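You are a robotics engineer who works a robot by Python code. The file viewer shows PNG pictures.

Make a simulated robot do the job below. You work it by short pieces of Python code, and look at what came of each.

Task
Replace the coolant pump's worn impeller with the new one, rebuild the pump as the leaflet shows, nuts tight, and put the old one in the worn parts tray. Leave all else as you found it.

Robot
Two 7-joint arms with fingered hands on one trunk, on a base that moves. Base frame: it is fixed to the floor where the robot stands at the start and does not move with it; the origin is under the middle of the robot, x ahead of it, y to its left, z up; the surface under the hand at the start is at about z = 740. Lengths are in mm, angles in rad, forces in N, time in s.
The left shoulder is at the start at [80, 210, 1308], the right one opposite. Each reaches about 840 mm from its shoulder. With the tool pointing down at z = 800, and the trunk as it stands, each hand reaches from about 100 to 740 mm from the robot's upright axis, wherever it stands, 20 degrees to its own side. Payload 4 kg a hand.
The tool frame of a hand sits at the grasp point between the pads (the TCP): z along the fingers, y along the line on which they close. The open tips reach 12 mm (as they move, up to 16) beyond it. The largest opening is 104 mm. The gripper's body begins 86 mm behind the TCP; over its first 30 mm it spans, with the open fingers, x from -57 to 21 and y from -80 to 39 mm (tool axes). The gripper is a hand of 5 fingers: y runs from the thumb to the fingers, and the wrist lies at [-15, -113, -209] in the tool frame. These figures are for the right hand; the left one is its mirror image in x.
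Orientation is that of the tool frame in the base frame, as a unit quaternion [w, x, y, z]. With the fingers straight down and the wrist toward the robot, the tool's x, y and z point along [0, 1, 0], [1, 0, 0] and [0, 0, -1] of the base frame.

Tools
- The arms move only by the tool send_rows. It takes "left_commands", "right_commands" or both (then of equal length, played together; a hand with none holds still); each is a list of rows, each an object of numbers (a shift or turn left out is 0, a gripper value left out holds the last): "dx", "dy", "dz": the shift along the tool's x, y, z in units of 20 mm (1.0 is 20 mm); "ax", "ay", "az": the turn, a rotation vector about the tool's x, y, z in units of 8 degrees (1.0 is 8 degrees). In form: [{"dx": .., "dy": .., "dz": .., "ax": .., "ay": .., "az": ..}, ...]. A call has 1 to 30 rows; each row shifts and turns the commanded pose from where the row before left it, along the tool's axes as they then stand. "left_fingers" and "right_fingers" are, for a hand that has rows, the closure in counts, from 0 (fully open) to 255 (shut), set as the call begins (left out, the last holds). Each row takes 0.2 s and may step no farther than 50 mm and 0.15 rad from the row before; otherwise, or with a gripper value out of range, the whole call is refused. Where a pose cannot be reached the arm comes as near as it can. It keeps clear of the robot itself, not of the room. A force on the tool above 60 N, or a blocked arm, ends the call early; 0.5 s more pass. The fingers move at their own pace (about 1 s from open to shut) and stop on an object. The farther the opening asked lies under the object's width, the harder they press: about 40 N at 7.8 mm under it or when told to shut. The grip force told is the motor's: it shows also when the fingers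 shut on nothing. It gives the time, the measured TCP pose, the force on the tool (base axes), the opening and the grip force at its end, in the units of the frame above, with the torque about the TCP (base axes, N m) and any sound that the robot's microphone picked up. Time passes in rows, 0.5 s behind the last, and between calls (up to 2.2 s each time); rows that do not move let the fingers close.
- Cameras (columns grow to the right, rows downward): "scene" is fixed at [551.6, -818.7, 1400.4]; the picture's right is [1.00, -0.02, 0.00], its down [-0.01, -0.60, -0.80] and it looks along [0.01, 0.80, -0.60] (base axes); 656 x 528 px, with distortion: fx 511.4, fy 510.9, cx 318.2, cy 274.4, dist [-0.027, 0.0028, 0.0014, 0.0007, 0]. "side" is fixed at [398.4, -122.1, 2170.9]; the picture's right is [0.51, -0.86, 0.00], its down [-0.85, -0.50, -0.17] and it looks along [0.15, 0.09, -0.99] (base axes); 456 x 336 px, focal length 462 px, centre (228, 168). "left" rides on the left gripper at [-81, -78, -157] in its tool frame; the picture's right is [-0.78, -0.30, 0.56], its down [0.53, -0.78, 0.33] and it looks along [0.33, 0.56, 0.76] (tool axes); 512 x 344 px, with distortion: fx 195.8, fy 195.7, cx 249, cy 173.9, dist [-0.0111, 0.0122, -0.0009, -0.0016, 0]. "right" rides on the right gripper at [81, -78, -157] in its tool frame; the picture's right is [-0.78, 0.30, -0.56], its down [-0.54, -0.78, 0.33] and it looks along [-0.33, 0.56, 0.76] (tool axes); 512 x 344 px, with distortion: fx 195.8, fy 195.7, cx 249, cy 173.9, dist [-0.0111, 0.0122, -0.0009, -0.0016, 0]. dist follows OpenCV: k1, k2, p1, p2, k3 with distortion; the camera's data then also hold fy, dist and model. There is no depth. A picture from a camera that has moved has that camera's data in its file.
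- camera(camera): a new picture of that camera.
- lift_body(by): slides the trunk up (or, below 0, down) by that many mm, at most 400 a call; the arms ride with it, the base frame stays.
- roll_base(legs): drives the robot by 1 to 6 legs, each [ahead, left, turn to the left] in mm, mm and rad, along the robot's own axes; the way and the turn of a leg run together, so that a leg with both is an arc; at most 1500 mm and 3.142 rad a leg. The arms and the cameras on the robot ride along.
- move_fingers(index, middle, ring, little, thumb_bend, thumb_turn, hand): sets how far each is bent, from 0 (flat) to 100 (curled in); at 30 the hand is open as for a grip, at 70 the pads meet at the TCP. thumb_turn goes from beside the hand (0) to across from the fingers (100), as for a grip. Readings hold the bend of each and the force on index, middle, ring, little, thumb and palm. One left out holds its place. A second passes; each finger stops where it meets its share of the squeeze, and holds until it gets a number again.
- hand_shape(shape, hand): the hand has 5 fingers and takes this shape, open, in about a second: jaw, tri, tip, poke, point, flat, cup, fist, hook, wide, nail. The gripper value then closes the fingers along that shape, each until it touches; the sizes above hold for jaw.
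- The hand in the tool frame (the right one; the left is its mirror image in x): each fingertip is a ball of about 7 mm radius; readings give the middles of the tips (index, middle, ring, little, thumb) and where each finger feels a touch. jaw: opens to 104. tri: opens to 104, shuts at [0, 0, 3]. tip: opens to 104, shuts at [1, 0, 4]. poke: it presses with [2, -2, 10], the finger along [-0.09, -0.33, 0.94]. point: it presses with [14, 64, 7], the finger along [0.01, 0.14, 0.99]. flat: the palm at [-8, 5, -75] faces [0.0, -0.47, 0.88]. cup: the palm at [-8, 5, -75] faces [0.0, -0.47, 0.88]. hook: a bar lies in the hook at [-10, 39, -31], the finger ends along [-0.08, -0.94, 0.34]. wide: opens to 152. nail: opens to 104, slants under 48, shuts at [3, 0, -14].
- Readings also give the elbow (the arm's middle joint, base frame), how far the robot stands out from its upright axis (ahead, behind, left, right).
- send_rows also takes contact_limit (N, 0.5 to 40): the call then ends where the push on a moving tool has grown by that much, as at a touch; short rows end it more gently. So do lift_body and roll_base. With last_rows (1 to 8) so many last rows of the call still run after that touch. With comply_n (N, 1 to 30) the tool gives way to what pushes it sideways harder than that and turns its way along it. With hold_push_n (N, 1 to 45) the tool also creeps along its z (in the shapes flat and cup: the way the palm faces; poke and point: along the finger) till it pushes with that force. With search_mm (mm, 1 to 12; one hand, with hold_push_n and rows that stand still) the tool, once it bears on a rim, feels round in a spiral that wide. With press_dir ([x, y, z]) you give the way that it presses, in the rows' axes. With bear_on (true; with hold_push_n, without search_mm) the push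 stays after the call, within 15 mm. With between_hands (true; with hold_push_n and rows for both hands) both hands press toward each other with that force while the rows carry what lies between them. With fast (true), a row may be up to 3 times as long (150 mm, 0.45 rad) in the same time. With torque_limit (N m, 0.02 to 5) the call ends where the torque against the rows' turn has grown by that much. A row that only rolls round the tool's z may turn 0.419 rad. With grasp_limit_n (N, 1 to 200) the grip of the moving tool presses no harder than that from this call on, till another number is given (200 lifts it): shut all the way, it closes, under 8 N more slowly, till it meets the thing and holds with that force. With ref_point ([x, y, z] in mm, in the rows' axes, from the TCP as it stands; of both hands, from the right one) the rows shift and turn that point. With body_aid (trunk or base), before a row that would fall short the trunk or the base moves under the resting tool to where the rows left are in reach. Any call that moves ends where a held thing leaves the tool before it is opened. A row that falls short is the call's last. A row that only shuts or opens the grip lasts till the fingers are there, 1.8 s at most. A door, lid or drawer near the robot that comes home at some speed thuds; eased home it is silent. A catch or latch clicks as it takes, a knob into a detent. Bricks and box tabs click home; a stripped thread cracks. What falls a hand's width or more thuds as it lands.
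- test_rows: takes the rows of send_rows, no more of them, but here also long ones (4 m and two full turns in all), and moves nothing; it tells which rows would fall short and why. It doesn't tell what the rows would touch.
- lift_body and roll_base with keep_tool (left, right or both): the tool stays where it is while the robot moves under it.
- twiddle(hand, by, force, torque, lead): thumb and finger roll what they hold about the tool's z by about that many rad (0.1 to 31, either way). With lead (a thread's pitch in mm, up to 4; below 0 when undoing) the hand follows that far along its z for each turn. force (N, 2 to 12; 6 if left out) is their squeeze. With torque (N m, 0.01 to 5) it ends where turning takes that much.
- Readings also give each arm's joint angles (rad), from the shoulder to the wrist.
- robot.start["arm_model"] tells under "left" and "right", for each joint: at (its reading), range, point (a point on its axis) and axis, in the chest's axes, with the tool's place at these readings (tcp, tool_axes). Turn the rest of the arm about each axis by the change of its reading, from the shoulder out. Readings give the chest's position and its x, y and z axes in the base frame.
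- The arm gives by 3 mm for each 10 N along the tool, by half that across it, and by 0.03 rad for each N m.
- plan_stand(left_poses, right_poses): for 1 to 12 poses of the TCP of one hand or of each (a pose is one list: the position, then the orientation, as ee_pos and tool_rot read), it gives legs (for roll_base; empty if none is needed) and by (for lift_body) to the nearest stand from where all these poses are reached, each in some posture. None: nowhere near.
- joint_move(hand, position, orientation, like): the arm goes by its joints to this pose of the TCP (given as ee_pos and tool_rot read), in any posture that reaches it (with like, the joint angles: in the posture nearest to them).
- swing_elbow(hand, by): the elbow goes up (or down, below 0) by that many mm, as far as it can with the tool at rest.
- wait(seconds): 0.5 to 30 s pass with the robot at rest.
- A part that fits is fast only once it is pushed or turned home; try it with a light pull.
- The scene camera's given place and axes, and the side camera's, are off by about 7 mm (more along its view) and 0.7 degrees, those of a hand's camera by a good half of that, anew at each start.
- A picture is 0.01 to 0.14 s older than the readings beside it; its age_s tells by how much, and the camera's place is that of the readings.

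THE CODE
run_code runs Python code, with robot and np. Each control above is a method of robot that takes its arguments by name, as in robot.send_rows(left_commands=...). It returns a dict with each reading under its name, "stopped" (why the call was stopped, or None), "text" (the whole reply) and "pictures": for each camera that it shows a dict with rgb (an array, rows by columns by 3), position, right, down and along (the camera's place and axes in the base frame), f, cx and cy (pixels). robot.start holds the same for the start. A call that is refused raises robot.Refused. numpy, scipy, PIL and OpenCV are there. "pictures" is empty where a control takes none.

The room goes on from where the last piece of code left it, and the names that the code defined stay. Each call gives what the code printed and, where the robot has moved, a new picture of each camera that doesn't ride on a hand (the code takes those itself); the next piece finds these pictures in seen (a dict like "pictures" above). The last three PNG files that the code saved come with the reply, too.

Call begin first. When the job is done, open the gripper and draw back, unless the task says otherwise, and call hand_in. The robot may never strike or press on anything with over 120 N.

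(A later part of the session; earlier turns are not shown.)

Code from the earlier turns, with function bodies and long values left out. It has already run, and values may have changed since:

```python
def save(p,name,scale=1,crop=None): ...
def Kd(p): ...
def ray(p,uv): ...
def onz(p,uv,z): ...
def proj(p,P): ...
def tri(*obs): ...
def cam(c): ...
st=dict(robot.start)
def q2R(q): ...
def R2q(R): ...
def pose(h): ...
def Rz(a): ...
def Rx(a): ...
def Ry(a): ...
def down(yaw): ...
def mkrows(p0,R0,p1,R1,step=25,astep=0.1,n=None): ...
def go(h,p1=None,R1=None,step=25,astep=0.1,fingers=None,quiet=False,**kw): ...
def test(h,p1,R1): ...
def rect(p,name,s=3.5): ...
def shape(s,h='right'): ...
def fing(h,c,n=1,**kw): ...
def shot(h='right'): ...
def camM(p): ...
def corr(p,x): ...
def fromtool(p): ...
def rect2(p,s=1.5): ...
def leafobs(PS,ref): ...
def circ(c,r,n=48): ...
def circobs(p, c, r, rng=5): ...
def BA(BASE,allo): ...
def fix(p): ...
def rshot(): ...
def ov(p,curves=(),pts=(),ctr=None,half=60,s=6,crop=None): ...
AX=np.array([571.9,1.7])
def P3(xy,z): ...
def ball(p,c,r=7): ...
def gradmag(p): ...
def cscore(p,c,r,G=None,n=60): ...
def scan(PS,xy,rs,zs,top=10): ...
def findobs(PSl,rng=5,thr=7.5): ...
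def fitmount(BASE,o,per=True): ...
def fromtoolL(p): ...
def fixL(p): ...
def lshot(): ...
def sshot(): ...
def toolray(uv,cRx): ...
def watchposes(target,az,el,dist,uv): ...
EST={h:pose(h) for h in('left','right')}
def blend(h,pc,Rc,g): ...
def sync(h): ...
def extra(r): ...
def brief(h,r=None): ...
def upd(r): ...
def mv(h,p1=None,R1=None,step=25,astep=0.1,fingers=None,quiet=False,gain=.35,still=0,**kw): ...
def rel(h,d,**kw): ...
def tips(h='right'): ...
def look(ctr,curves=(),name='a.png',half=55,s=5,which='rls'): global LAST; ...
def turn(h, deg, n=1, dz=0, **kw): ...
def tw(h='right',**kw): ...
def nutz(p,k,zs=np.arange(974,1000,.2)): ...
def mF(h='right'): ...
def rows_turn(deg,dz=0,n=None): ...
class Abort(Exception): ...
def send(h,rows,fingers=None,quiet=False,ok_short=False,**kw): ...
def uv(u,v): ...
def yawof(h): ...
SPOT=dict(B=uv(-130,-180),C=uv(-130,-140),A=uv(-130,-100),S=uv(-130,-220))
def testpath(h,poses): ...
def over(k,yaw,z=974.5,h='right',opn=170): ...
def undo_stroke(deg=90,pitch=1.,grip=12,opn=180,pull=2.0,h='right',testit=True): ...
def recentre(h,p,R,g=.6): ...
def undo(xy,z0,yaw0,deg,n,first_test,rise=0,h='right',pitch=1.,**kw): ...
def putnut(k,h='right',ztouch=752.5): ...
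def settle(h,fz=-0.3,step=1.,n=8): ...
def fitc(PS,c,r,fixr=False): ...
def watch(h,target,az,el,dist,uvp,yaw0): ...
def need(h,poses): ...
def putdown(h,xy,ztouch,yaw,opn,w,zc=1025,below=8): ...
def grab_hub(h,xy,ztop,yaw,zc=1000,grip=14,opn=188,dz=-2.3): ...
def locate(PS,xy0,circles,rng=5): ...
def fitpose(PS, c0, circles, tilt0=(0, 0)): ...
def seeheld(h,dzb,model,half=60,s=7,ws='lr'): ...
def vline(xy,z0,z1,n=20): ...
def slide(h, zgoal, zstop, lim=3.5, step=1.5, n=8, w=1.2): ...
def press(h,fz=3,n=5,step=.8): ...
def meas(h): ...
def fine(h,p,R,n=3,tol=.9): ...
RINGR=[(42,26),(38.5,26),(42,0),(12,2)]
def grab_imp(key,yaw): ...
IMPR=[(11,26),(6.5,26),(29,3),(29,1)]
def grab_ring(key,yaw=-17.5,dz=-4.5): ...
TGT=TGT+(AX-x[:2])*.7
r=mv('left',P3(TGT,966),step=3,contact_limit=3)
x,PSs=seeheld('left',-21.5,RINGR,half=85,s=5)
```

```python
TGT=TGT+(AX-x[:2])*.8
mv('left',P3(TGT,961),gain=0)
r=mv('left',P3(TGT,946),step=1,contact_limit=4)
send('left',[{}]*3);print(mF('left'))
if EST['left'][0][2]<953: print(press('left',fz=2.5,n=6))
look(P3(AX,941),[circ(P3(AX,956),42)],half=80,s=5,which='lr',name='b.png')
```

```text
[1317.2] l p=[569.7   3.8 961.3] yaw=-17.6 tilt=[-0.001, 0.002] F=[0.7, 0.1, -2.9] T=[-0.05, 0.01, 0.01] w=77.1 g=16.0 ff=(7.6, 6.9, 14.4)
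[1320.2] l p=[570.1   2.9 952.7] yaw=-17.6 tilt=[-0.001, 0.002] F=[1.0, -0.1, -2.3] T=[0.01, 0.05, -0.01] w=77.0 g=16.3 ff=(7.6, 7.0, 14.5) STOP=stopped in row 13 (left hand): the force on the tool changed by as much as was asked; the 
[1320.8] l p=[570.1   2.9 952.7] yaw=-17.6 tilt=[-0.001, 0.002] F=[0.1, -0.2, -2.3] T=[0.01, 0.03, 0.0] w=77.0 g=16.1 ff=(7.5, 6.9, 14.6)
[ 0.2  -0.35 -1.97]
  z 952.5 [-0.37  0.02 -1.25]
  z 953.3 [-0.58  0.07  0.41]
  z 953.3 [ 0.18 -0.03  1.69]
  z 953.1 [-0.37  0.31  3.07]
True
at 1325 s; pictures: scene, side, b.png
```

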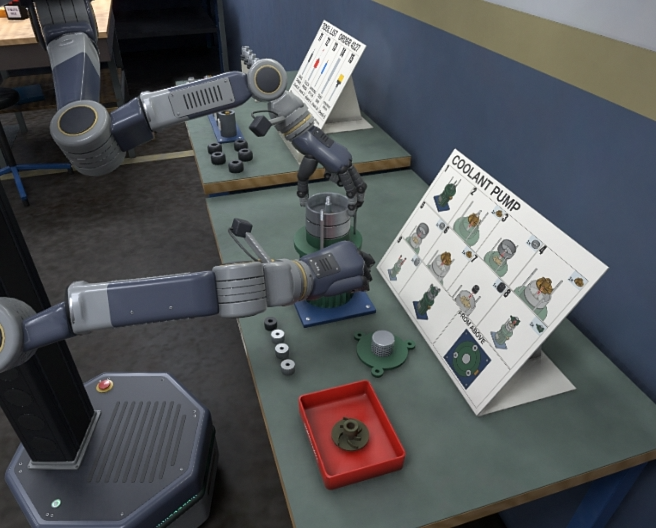

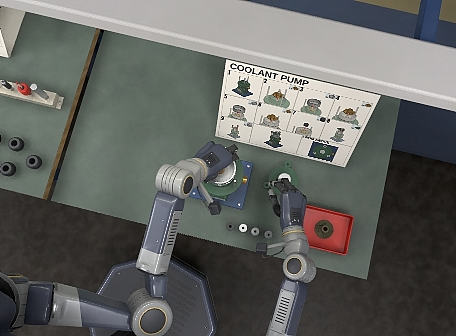

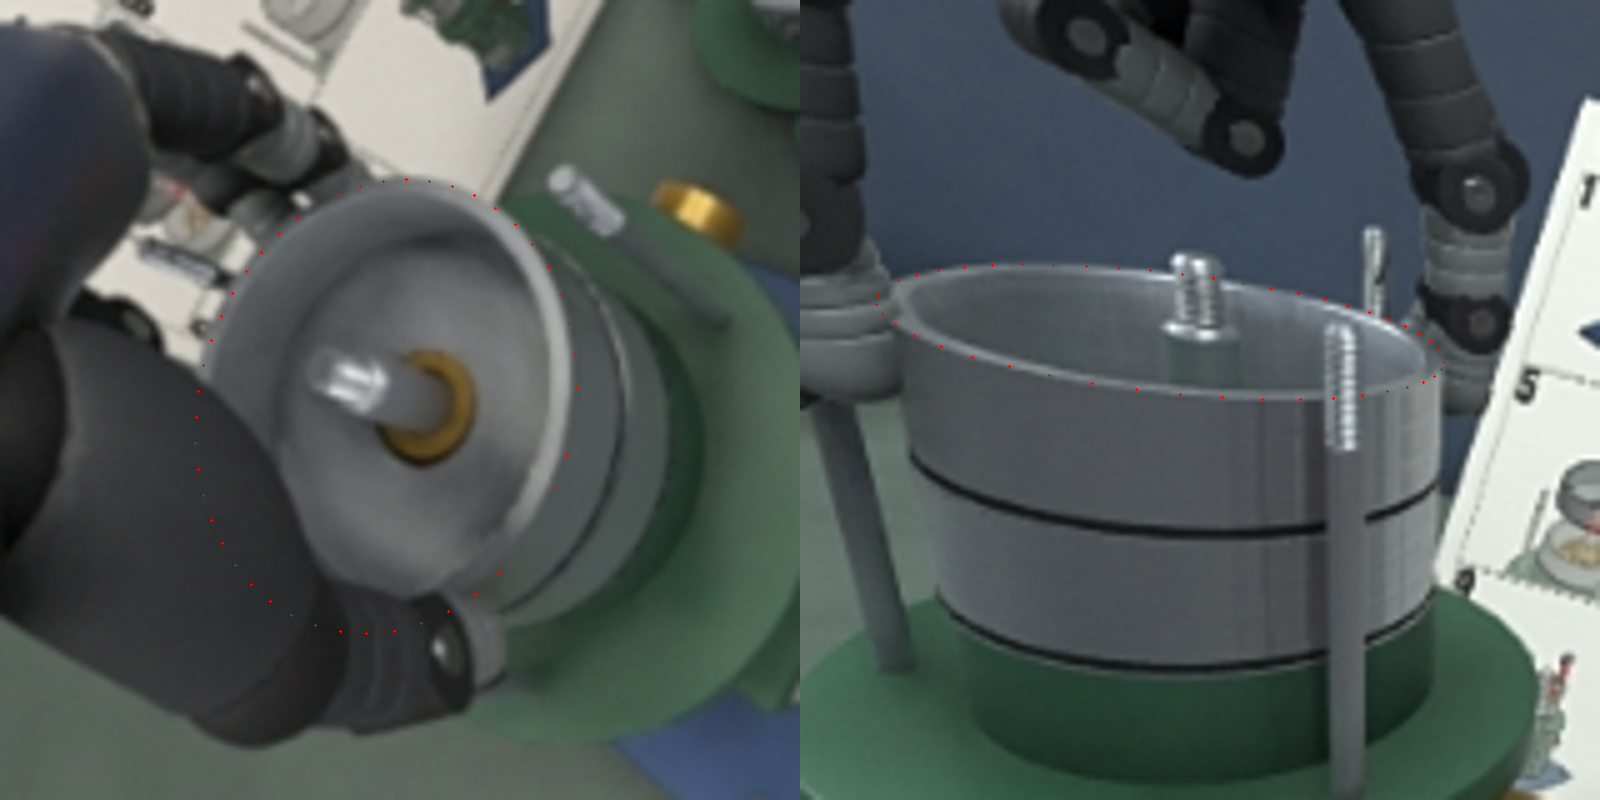

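```python
send('left',[{}]*4,fingers=0);tips('left')
r=mv('left',P3(EST['left'][0],995),step=3.5,contact_limit=3)
if r['stopped']: raise Abort('x')
mv('left',[560,70,1005],down(-20),still=2,fingers=180)
PSs=[lshot(),rshot()];x,cv=fitpose(PSs,P3(AX,930),[(42,26),(38.5,26),(42,0.8)])
save(np.hstack([ov(p,ctr=P3(AX,935),half=65,s=6) for p in PSs]),'b.png')
if x[2]>931.3 or np.abs(x[3:]).max()>1.6: raise Abort('ring?')
grab_imp('I3',17)
mv('left',P3(AX,1005),down(28),step=15,still=1)
fine('left',P3(AX+[-.3,-.7],1002),down(28))
x,PSs=seeheld('left',-24.5,IMPR)
```

```text
[1327.8] l p=[570.4   2.8 952.5] yaw=-17.6 tilt=[0.002, 0.001] F=[0.3, -0.5, -1.2] T=[-0.04, -0.02, 0.0] w=100.1 g=0.1 ff=(0.1, 0.0, 0.0)
   tips [-8.8 59.1  3.6] [  0.  -58.7   0.8] touch None meanF None
[1330.8] l p=[570.4   3.5 993.9] yaw=-17.6 tilt=[0.002, 0.001] F=[0.2, 0.4, 0.6] T=[0.0, -0.03, 0.01] w=100.1 g=0.1 ff=(0.0, 0.1, 0.0)
[1332.3] l p=[ 559.2   70.3 1003.7] yaw=-20.0 tilt=[0.002, 0.004] F=[0.0, -0.2, -0.4] T=[-0.02, 0.03, 0.01] w=32.2 g=9.2 ff=(0.0, 0.0, 0.0)
  fit 5.64 [571.81   2.43 930.28   0.56  -0.13]
  fit 5.64 [571.88   2.25 930.16   0.29  -0.2 ]
  fit 5.64 [571.96   2.24 930.13   0.14  -0.33]
I3 [434.85  96.95] [-4.25 -1.  ]
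  fine err [-0.36 -0.76  0.36]
[1343.5] l p=[435.   95.9 764.9] yaw=16.9 tilt=[-0.006, -0.001] F=[-0.7, 0.1, 0.5] T=[-0.02, 0.0, -0.03] w=27.5 g=0.2 ff=(0.0, 0.1, 0.1)
  fine err [-0.98  0.3   0.31]
[1346.7] l p=[434.5  97.2 765.3] yaw=17.0 tilt=[0.007, -0.0] F=[0.1, -0.8, -0.5] T=[0.0, 0.0, 0.05] w=12.8 g=9.9 ff=(5.4, 4.8, 8.9)
   tips [-9.3 12.8  4.5] [  0.5 -14.7   3.2] touch [[-6.9, 9.4, 4.0], [6.3, 10.2, 3.5], None, None, [1.1, -9.9, 2.7]] meanF None
  mid [7.7, 14.7, 4.8] [0.17 0.06 0.14]
  weight [-0.01  0.01 -1.12]
[1354.6] l p=[ 573.3    1.7 1004.9] yaw=28.0 tilt=[-0.003, 0.002] F=[0.4, -0.4, -1.5] T=[0.01, 0.01, -0.01] w=12.5 g=14.4 ff=(11.4, 9.2, 12.9)
  fine err [-0.73  0.42  0.01]
  fit 3.66 [571.64   2.97 977.85   1.77   2.94]
  fit 3.65 [571.56   2.66 977.8    0.88   3.07]
  fit 3.63 [572.32   2.22 978.18   0.13  -0.39]
at 1356 s; pictures: scene, side, b.png, a.png
```

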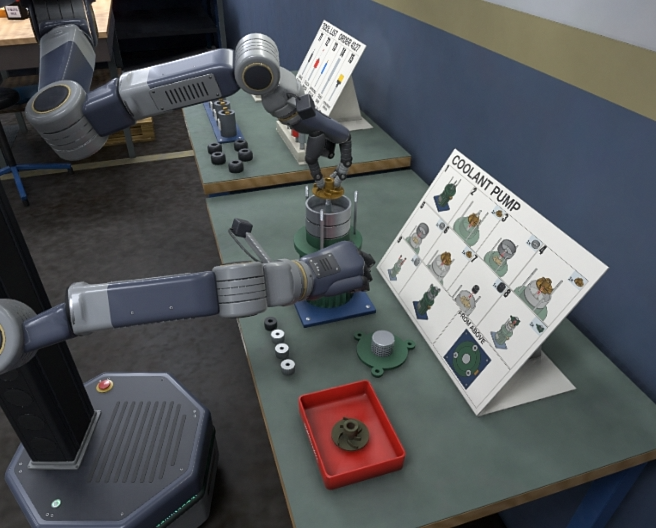

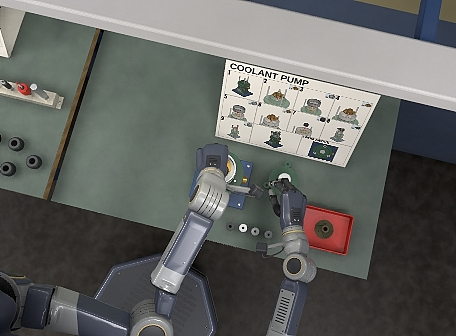

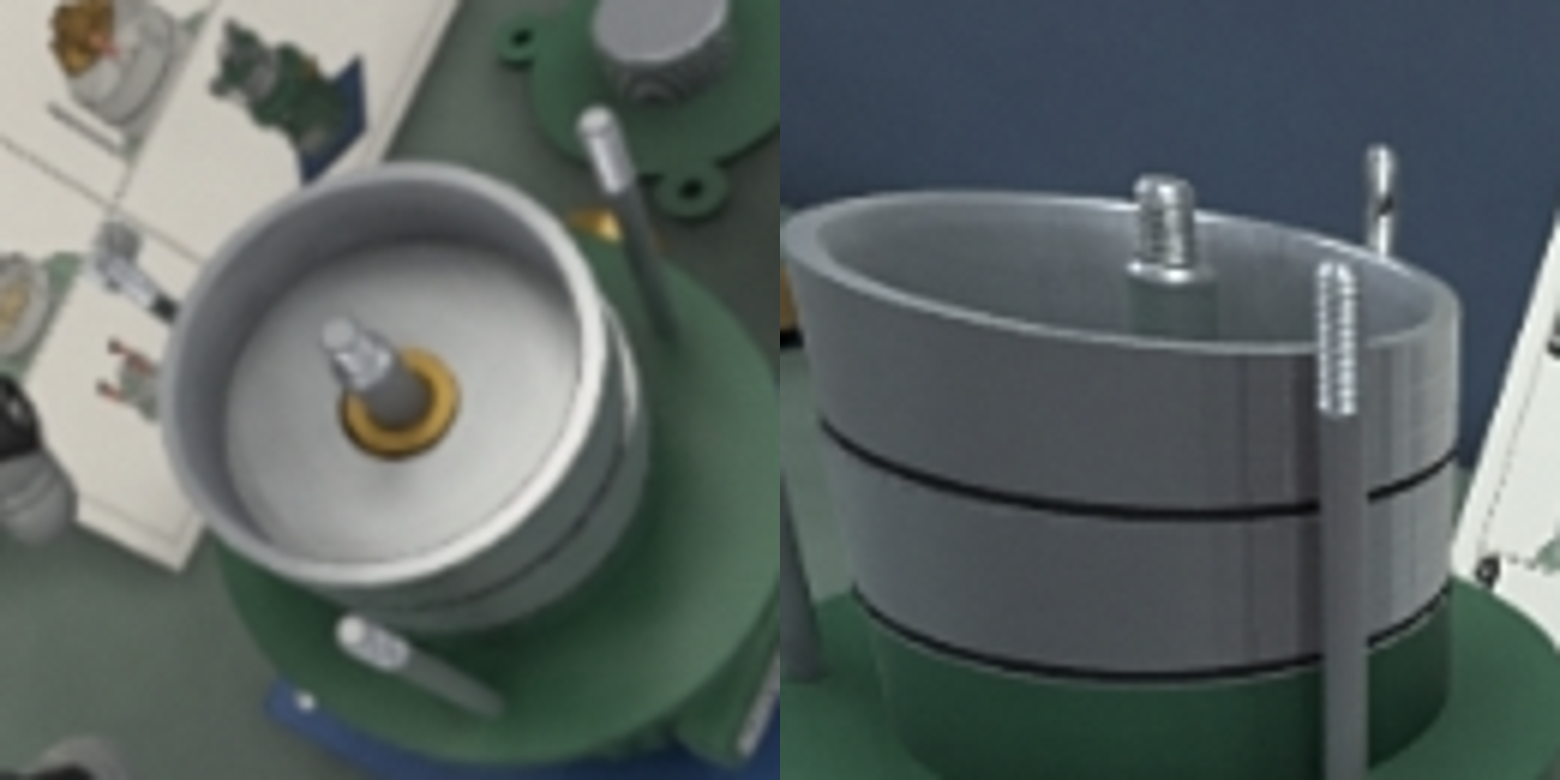

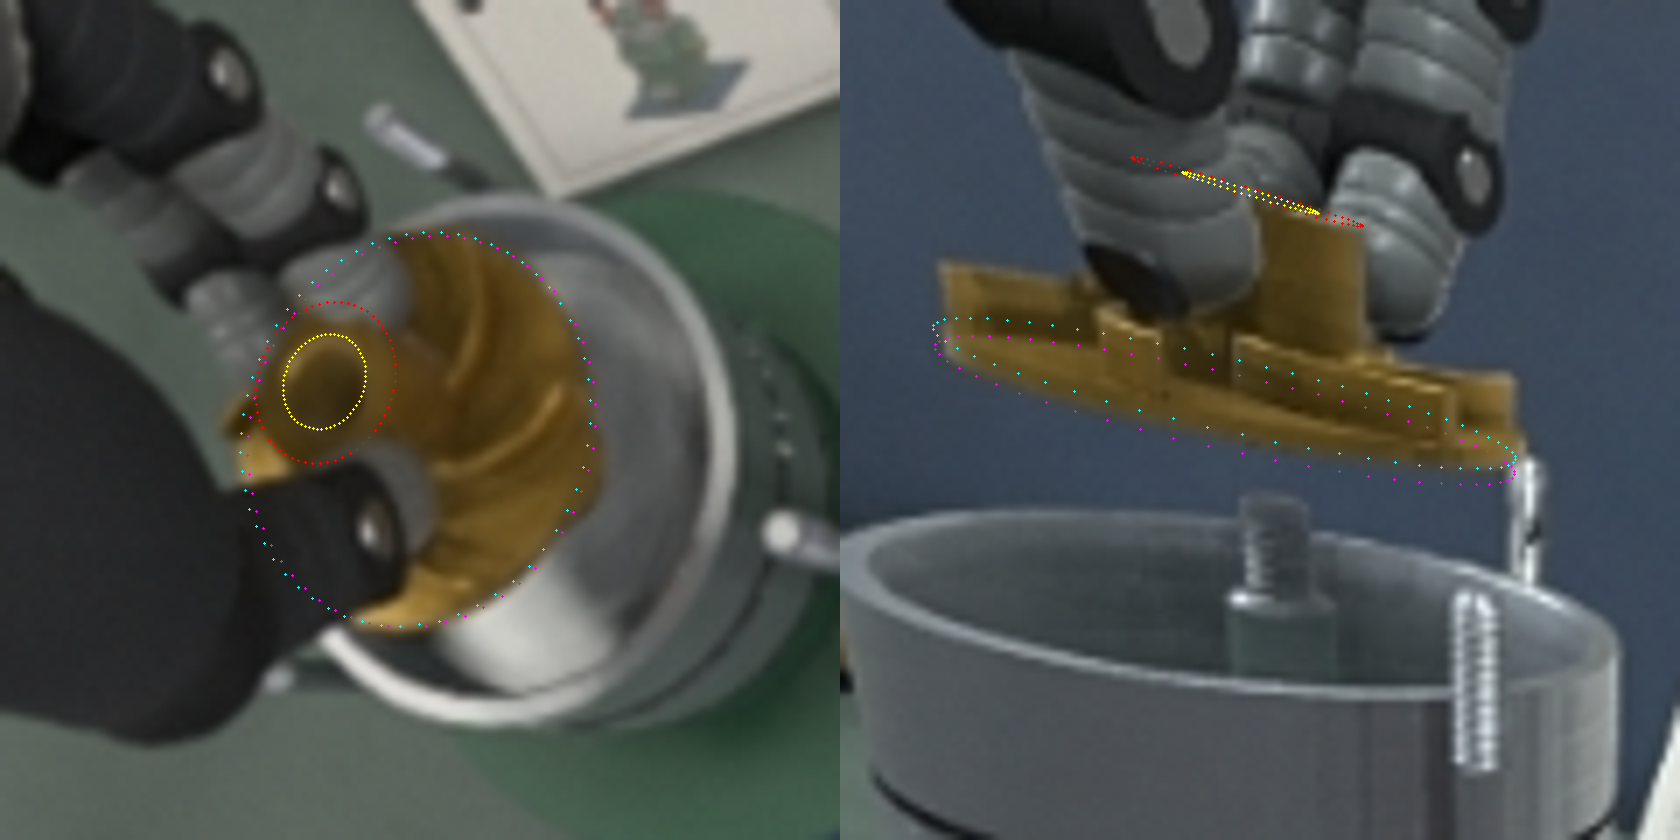

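```python
TGT=EST['left'][0][:2]+[.5,-1.0]
mv('left',P3(TGT,999),gain=0)
r=mv('left',P3(TGT,968),step=1.5,contact_limit=2.5);tips('left')
if r['stopped']:
    look(P3(AX,965),half=60,s=7,which='lr');raise Abort('stopped')
send('left',[{}]*3,quiet=True)
print(slide('left',951,960))
print(press('left'))
send('left',[{}]*4,fingers=195);tips('left')
r=mv('left',P3(EST['left'][0],995),step=3.5,contact_limit=3)
if r['stopped']: raise Abort('x')
mv('left',[600,65,1010],down(-5),still=2)
look(P3(AX,950),[circ(P3(AX,958.3),11,24),circ(P3(AX,956),42)],half=60,s=7,which='lr')
scan([LAST['l'],LAST['r']],AX,np.arange(9,13,.5),np.arange(952,966,.5),3)
```

```text
[1356.1] l p=[572.7  -1.  999.3] yaw=27.9 tilt=[0.0, 0.0] F=[0.7, -0.2, -1.1] T=[0.02, -0.01, 0.03] w=12.0 g=13.6 ff=(9.9, 8.8, 12.3)
[1361.0] l p=[571.2   0.5 968.2] yaw=27.9 tilt=[0.0, 0.0] F=[-1.2, 2.0, -1.2] T=[0.02, 0.0, 0.03] w=11.9 g=13.6 ff=(9.6, 9.7, 12.8) STOP=stopped in row 21 (left hand): the force on the tool changed by as much as was asked; the 
   tips [-9.2 13.5  4.2] [  0.5 -13.8   3.4] touch [[-6.6, 10.0, 4.7], [5.2, 10.5, 4.2], None, None, [-0.3, -9.0, 2.7]] meanF None
Traceback (most recent call last):
  File "code78", line 6, in <module>
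    look(P3(AX,965),half=60,s=7,which='lr');raise Abort('stopped')
                                            ^^^^^^^^^^^^^^^^^^^^^^
Abort: stopped
at 1361 s; pictures: scene, side, a.png
```

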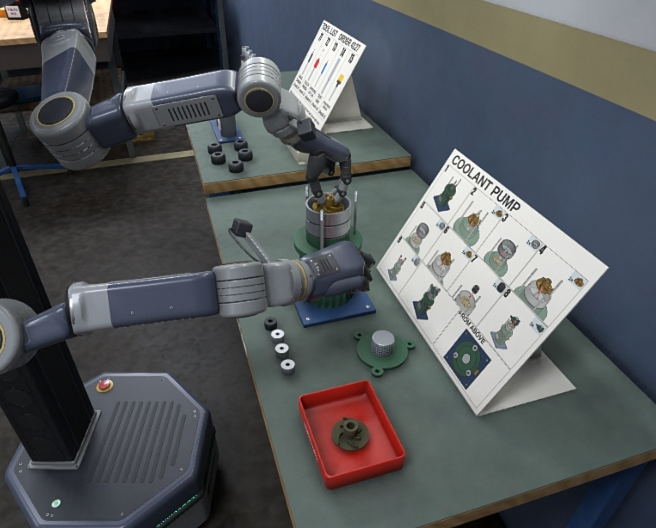

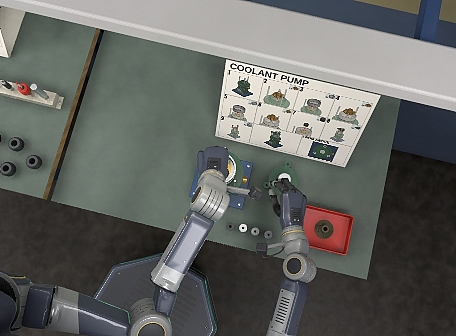

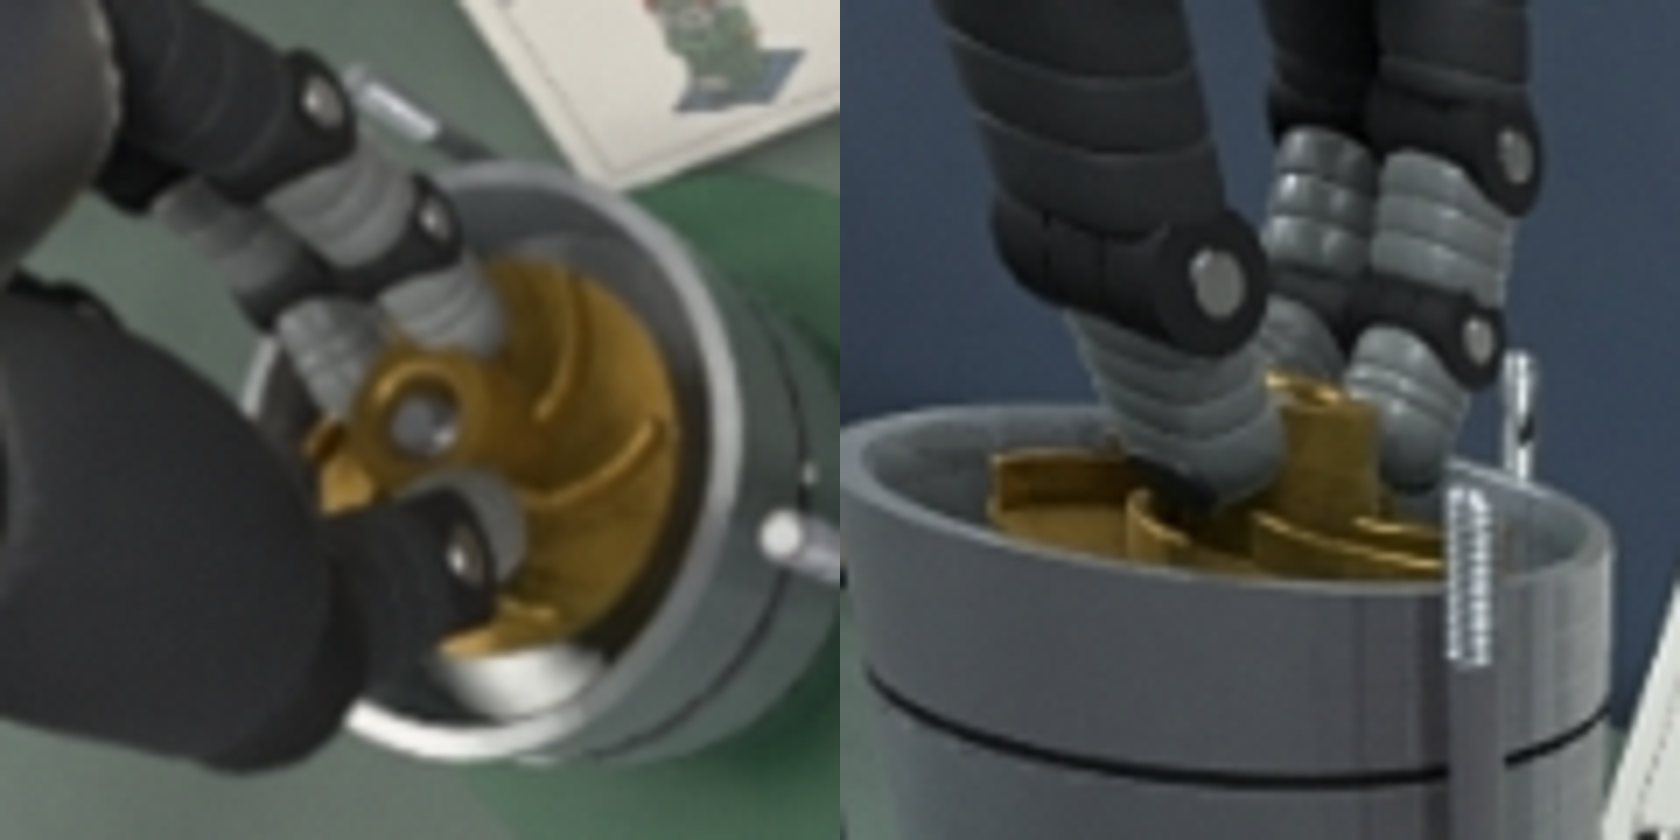

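```python
send('left',[{}]*3,quiet=True)
print(slide('left',951,960))
print(press('left'))
send('left',[{}]*4,fingers=195);tips('left')
r=mv('left',P3(EST['left'][0],995),step=3.5,contact_limit=3)
if r['stopped']: raise Abort('x')
mv('left',[600,65,1010],down(-5),still=2)
look(P3(AX,950),[circ(P3(AX,958.3),11,24),circ(P3(AX,956),42)],half=60,s=7,which='lr')
scan([LAST['l'],LAST['r']],AX,np.arange(9,13,.5),np.arange(952,966,.5),3)
```

```text
[1365.4] l p=[571.3   0.  956.4] yaw=27.9 tilt=[0.002, -0.001] F=[-0.6, -0.6, -0.9] T=[0.03, 0.02, 0.01] w=12.0 g=13.9 ff=(10.1, 8.8, 12.7)
    F [-0.21 -0.21 -0.35] True [[-5.5, 10.2, 3.9], [4.9, 11.2, 4.8], None, None, [0.0, -9.2, 3.4]]
True
  z 956.2 [-0.55  0.32  1.32]
  z 955.9 [-0.31  0.34  2.85]
  z 955.2 [-0.69 -0.04  3.24]
True
[1370.7] l p=[571.4  -0.2 955.3] yaw=28.0 tilt=[-0.002, 0.001] F=[-2.1, 0.2, 1.9] T=[-0.04, 0.03, 0.03] w=21.8 g=2.9 ff=(0.1, 1.7, 4.4)
   tips [-8.2 16.9  3.3] [ -0.6 -15.2   2. ] touch [None, [5.2, 10.6, 2.9], None, None, [-0.9, -11.3, 5.0]] meanF None
[1373.6] l p=[571.8   1.8 995.3] yaw=28.0 tilt=[0.0, 0.0] F=[-0.7, 0.9, 0.2] T=[0.02, -0.02, -0.01] w=24.3 g=0.2 ff=(0.0, 0.1, 0.0)
[1376.0] l p=[ 599.1   64.8 1010.3] yaw=-4.9 tilt=[-0.001, 0.001] F=[-0.6, 0.0, -0.6] T=[0.01, 0.03, -0.01] w=24.3 g=0.1 ff=(0.0, 0.0, 0.1)
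r 11.0 z 958.0 5.55
r 11.5 z 963.5 5.23
r 11.0 z 961.0 5.07
at 1376 s; pictures: scene, side, a.png
```

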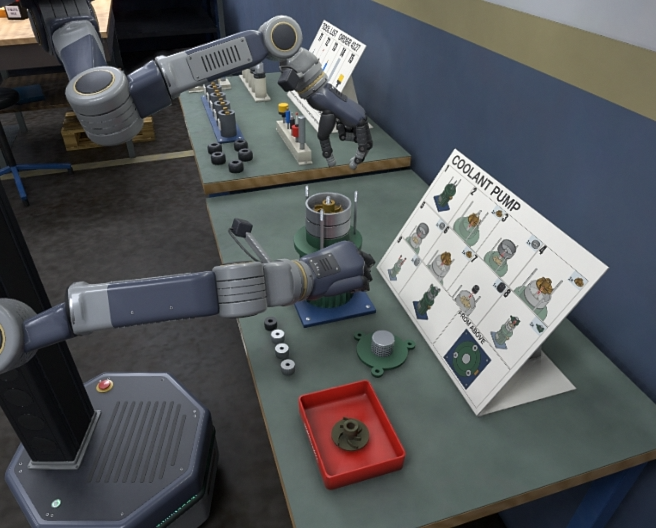

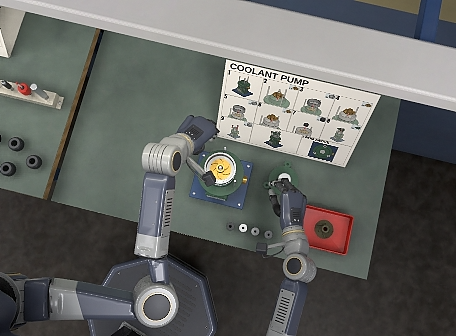

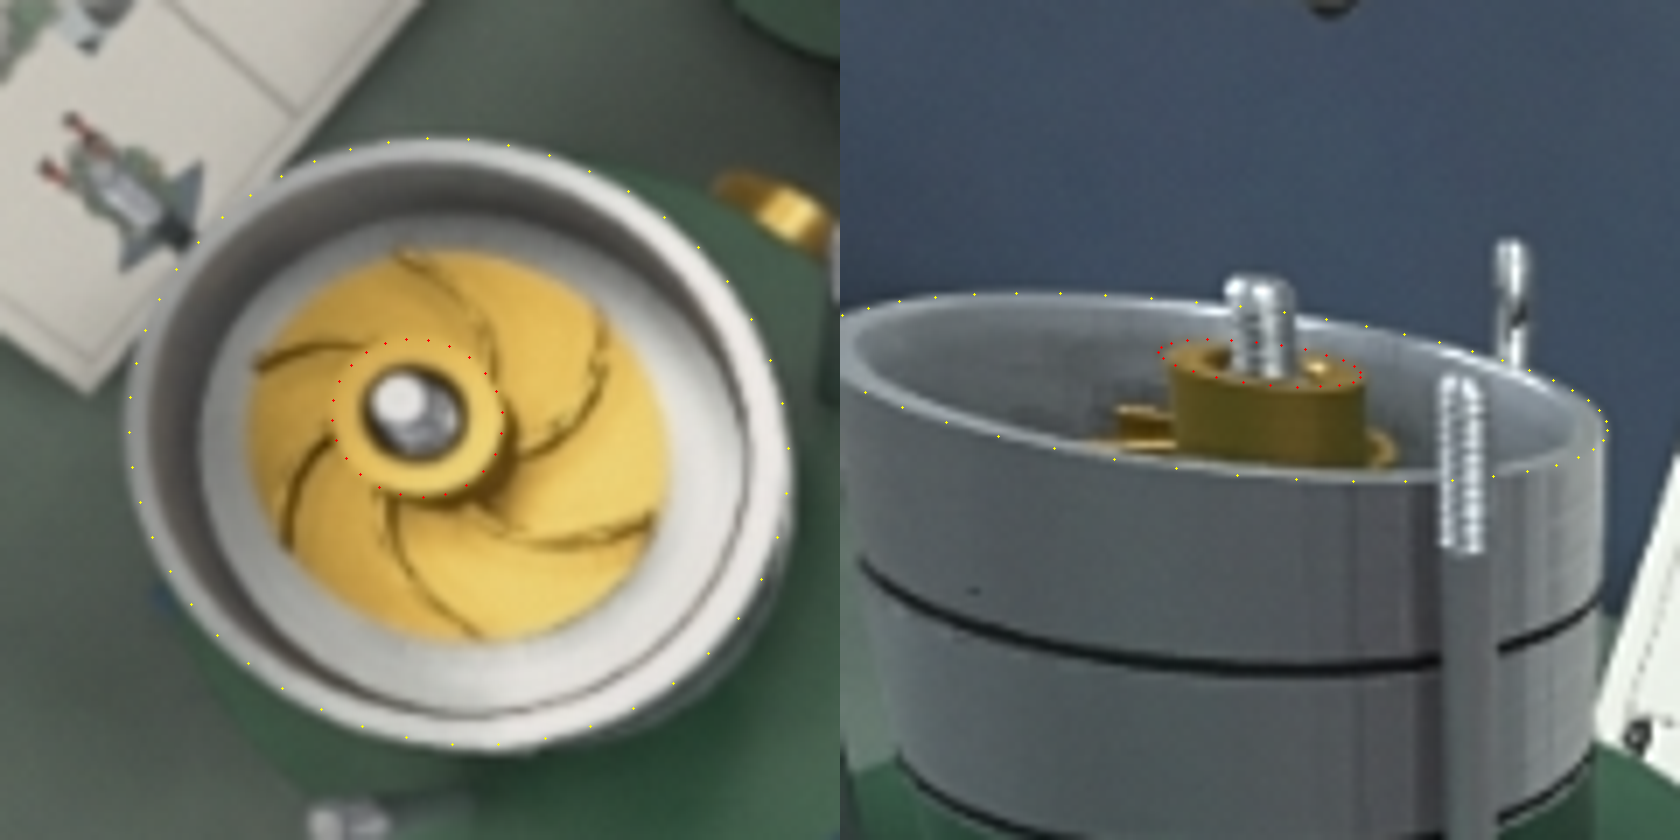

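```python
LWP,LWR=watch('left',P3(AX,968),106,15,245,(400,125),-20)
need('left',[([620,180,1000],down(-15)),(LWP+[0,10,50],LWR),(LWP,LWR)])
mv('left',[620,180,1000],down(-15),fingers=235,quiet=True);mv('left',LWP+[0,10,50],LWR,quiet=True);mv('left',LWP,LWR);print(st['left_elbow'])
sync('right')
mv('right',[560,-170,1000],down(17),quiet=True)
shape('tip');send('right',[{}]*3,fingers=168,quiet=True)
def grab_nut(k,yaw=17,rin=3.5):
    h='right';xy=SPOT[k]
    mv(h,P3(xy,1010),down(yaw),fingers=168,quiet=True);mv(h,P3(xy,800),quiet=True,still=2)
    p=rshot();xy=locate([p],xy,[(11.9,756.5),(rin,756.5)],4);print(k,xy,xy-SPOT[k])
    save(ov(p,[circ(P3(xy,756.5),11.9,24)],ctr=P3(xy,756),half=40,s=6),'c.png')
    fine(h,P3(xy,772),down(yaw))
    r=mv(h,P3(xy,753.6),step=2,contact_limit=2)
    if r['stopped']:
        tips(h)
        if EST[h][0][2]>755.5: raise Abort('touch high')
        rel(h,[0,0,.8],gain=0,quiet=True)
    else: fine(h,P3(xy,753.8),down(yaw),n=2,tol=1.0)
    send(h,[{}]*9,fingers=255,grasp_limit_n=12);tips(h);print('  F',mF(h))
    zg=meas(h)[0][2]
    rel(h,[0,0,10],step=2.5,still=2,quiet=True);print('  weight',mF(h))
    mv(h,P3(xy,1020),step=18,quiet=True)
    return zg-740.5
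hN=grab_nut('S',rin=4.2);print(hN)
mv('right',P3(AX,1020),down(20),step=18,quiet=True)
mv('right',P3(AX,995),step=8,quiet=True)
fine('right',P3(AX,988),down(20))
NUTR=[(11.9,16),(4,16),(11.9,0)]
x,PSs=seeheld('right',-hN,NUTR,half=40,s=10,ws='rl')
```

```text
[1381.1] l p=[630.8 146.1 905.8] yaw=-19.9 tilt=[0.096, -0.699] F=[0.0, 0.0, -0.7] T=[0.01, -0.01, 0.02] w=6.0 g=0.0 ff=(0.1, 0.0, 0.0)
[350.1, 121.8, 1121.0]
S [461.42 -94.85] [ 0.   -1.25]
  fine err [-0.33 -0.58 -0.31]
[1394.7] r p=[460.5 -96.  754.2] yaw=16.7 tilt=[0.004, -0.001] F=[-0.5, 0.3, -0.1] T=[0.06, 0.02, 0.0] w=35.4 g=0.0 ff=(0.1, 0.1, 0.0)
  fine err [-0.69  0.44 -0.42]
[1398.8] r p=[461.6 -94.8 752.4] yaw=17.1 tilt=[0.003, 0.0] F=[0.0, -0.2, -0.6] T=[0.01, -0.01, 0.01] w=19.3 g=12.0 ff=(9.6, 0.1, 9.6)
   tips [-0.4 16.   4.3] [ -0.7 -15.4   1.2] touch [[-0.1, 12.4, 4.0], None, None, None, [0.9, -11.5, 3.0]] meanF None
  F [0.   0.03 0.15]
  weight [ 0.02 -0.14 -0.82]
12.502184233975413
  fine err [ 0.   -0.42 -0.13]
  fit 3.85 [570.93   4.12 976.41   8.48   3.49]
  fit 3.84 [570.44   4.06 976.43   7.91   5.01]
  fit 3.82 [570.29   3.7  976.38   6.83   5.8 ]
at 1408 s; pictures: scene, side, c.png, a.png
```

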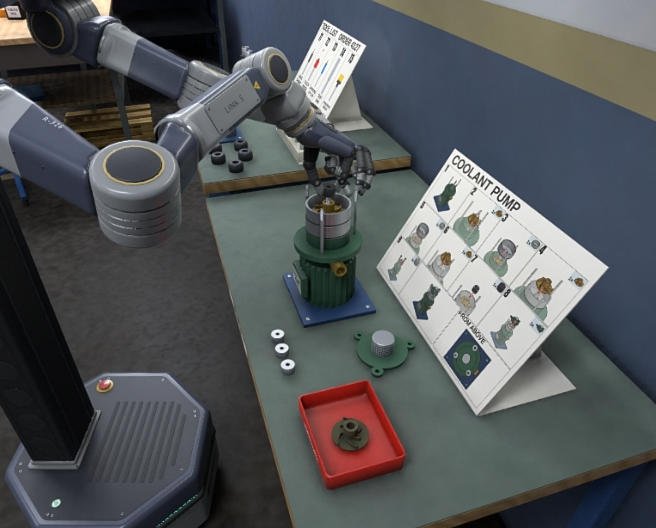

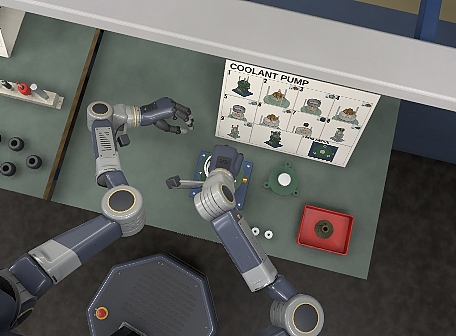

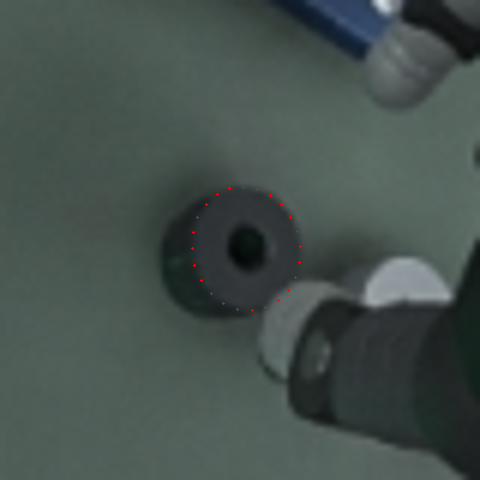

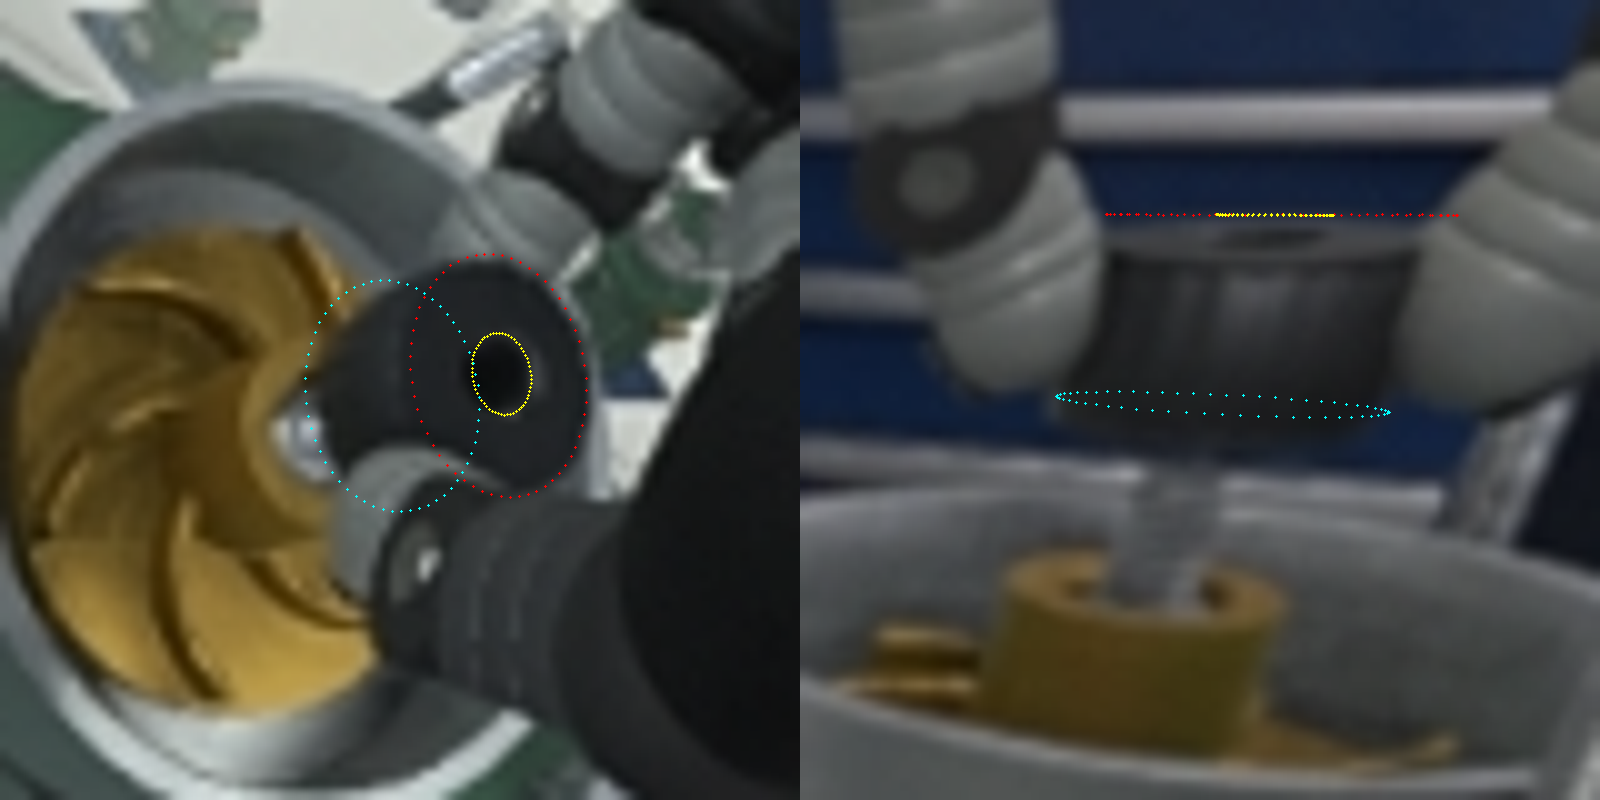

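```python
zb=988-hN
cv=[circ(P3(AX,958.2),11,36),circ(P3(AX,zb+15.8),11.9,36),circ(P3(AX,zb),11.9,36),circ(P3(AX,zb+15.8),4,20),circ(P3(AX,969),3.6,16)]
def gam(p,g=.6):
    q=dict(p);q['rgb']=(255*(p['rgb']/255.)**g).astype(np.uint8);return q
save(np.hstack([ov(gam(p),cv,ctr=P3(AX,zb),half=35,s=12) for p in PSs]),'a.png')
```

```text
at 1408 s; pictures: a.png
```

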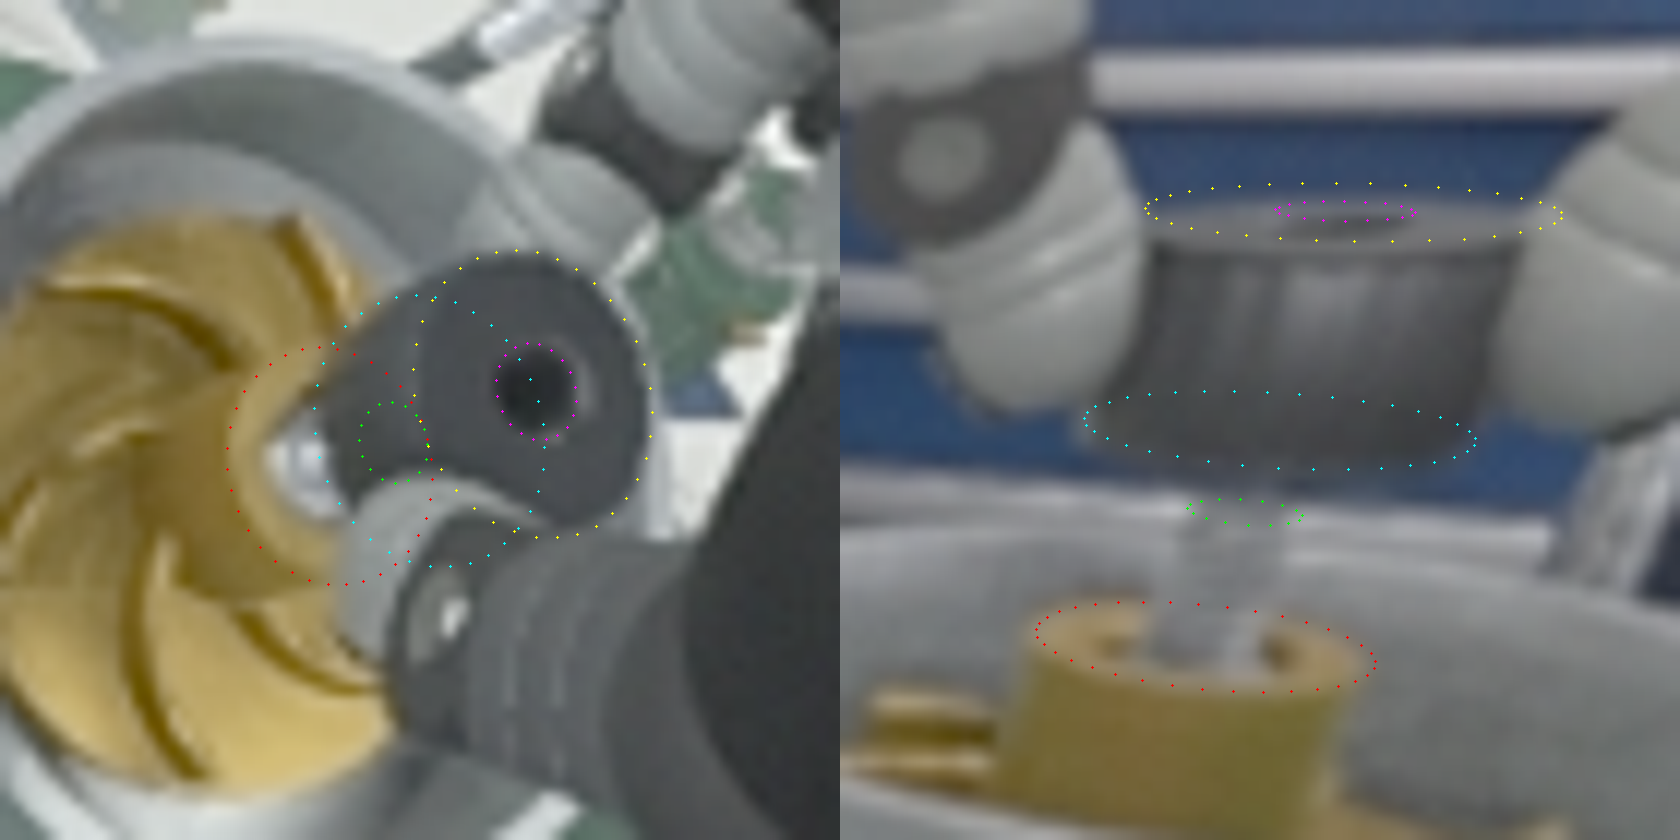

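```python
r=mv('right',P3(AX,968),step=1,contact_limit=2.5);tips()
send('right',[{}]*3);print(mF(),'nut bottom',meas('right')[0][2]-hN)
look(P3(AX,968),[circ(P3(AX,974),11.9,24)],half=40,s=10,which='rl')
```

```text
[1412.0] r p=[571.4   0.8 976. ] yaw=19.8 tilt=[-0.0, -0.007] F=[0.3, 0.4, 0.3] T=[-0.05, -0.03, 0.01] w=19.7 g=12.3 ff=(10.1, 0.0, 10.4) STOP=stopped in row 15 (right hand): the force on the tool changed by as much as was asked; the
   tips [ 1.3 15.6  4.3] [  1.6 -16.1   2.7] touch [[0.9, 10.4, 3.8], None, None, None, [1.3, -11.5, 3.3]] meanF None
[1412.6] r p=[571.4   0.6 976.1] yaw=19.7 tilt=[-0.0, -0.007] F=[-1.0, 2.0, -0.3] T=[0.0, -0.01, 0.01] w=19.7 g=12.3 ff=(10.5, 0.0, 10.1)
[-0.32  1.38 -0.52] nut bottom 963.5830387172529
at 1413 s; pictures: scene, side, a.png
```

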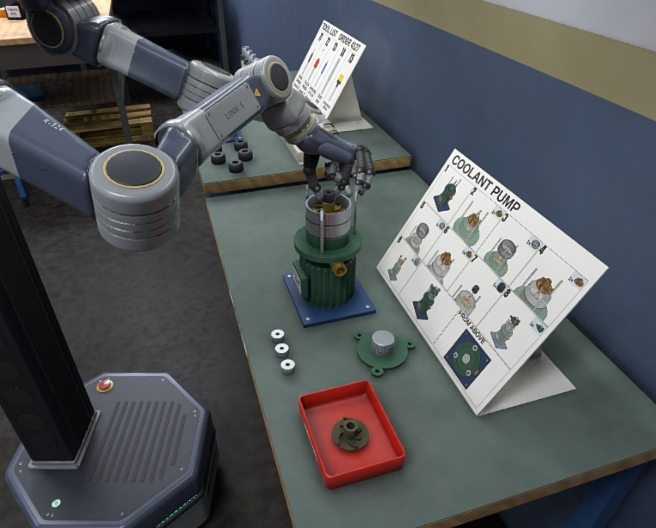

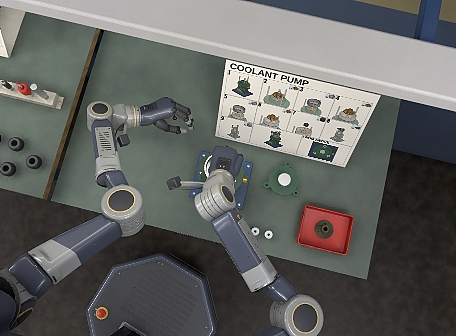

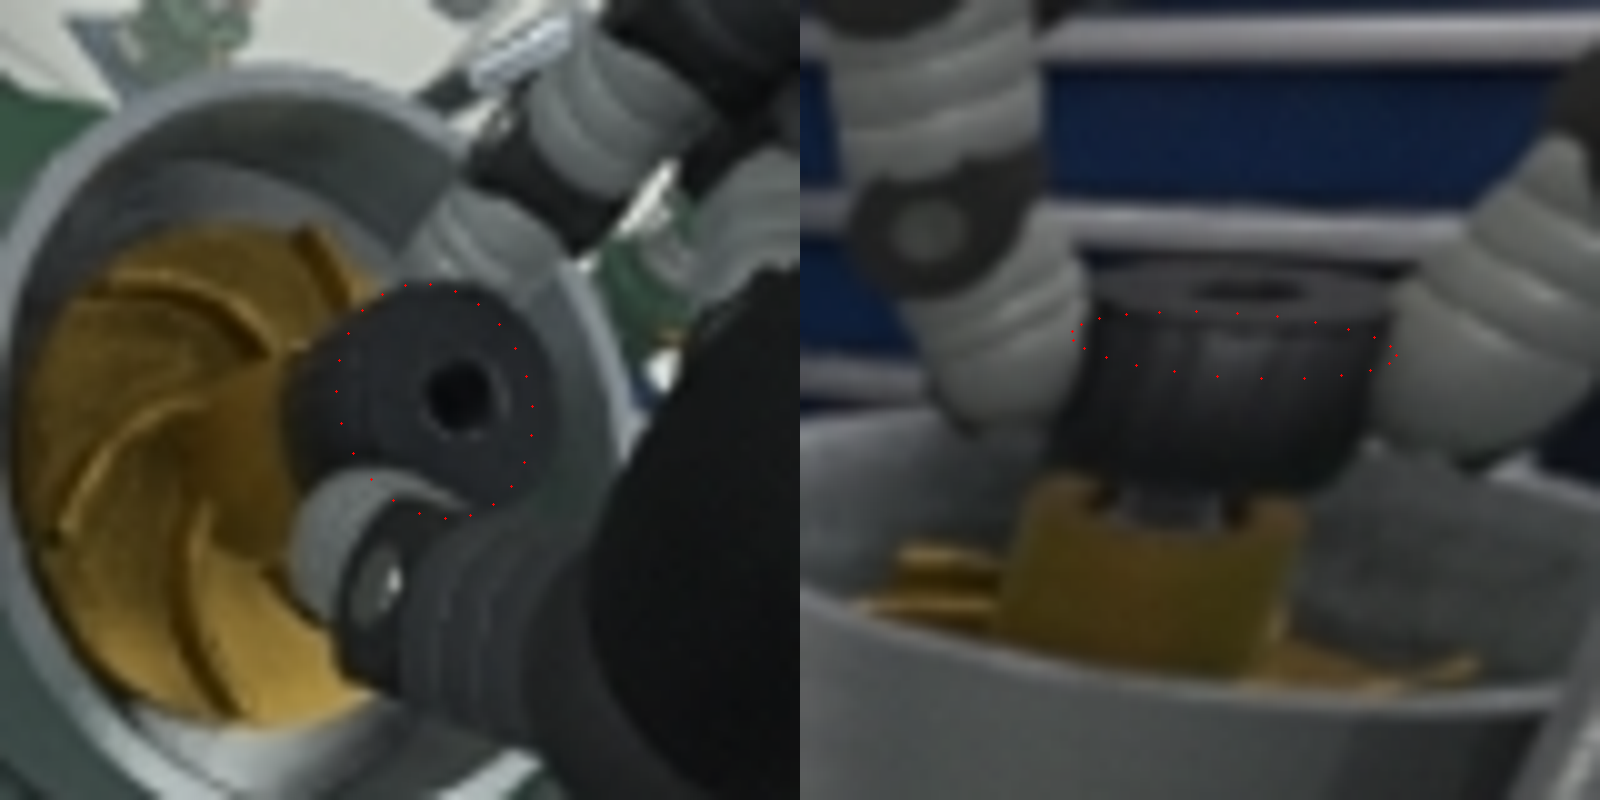

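```python
def screw_turn(deg,rate=15,tl=0.14,push=0.,h='right'):
    y0=yawof(h);p,R=EST[h]
    if push: send(h,[dict(dz=push/20)],quiet=True)
    n=int(np.ceil(deg/rate))
    r=send(h,rows_turn(deg,deg/360,n)+[{}]*2,quiet=True,torque_limit=tl)
    stp=r['stopped']
    if stp: sync(h)
    else: EST[h]=(p-[0,0,deg/360+push],R@Rz(deg))
    done=y0-np.degrees(np.arctan2(pose(h)[1][1,1],pose(h)[1][0,1]))
    print(f"  turned {done:.0f} z={st[h+'_ee_pos'][2]} F={mF(h)} Tz={st[h+'_torque'][2]} g={st[h+'_grip_force']}",(stp or '')[:110])
    return done,stp
def pulltest(h='right',d=3):
    send(h,[dict(dz=-d/40)]*2+[{}]*4,quiet=True);f=mF(h)[2];send(h,[dict(dz=d/20)],quiet=True);print('  pull',f);return f
def regrip(xy,z,yaw,opn=182,grip=12,h='right'):
    p,R=EST[h];back=yaw-yawof(h)
    send(h,[{}]*3+rows_turn(-back),fingers=opn,quiet=True);EST[h]=(p,R@Rz(-back))
    recentre(h,P3(xy,z),down(yaw))
    send(h,[{}]*5,fingers=255,grasp_limit_n=grip,quiet=True)
    if st[h+'_grip_force']<grip*.75: send(h,[{}]*3,quiet=True)
rel('right',[0,.6,0],gain=0,quiet=True)
TOT=0
d,s=screw_turn(55,push=1.8);TOT+=d
for i in range(2):
    regrip(AX,975-TOT/360,90)
    d,s=screw_turn(120,push=1.2);TOT+=d
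    if s:break
pulltest();print(TOT)
look(P3(AX,968),[circ(P3(AX,974),11.9,24)],half=40,s=10,which='rl')
```

```text
turned 55 z=975.7 F=[-1.35 -0.27  3.37] Tz=0.02 g=11.3 
  turned 120 z=973.4 F=[-3.   -2.33  0.81] Tz=0.05 g=11.5 
  turned 120 z=972.0 F=[-1.71 -1.36  0.05] Tz=-0.01 g=11.8 
  pull -3.53
295.5940150977878
at 1434 s; pictures: scene, side, a.png
```

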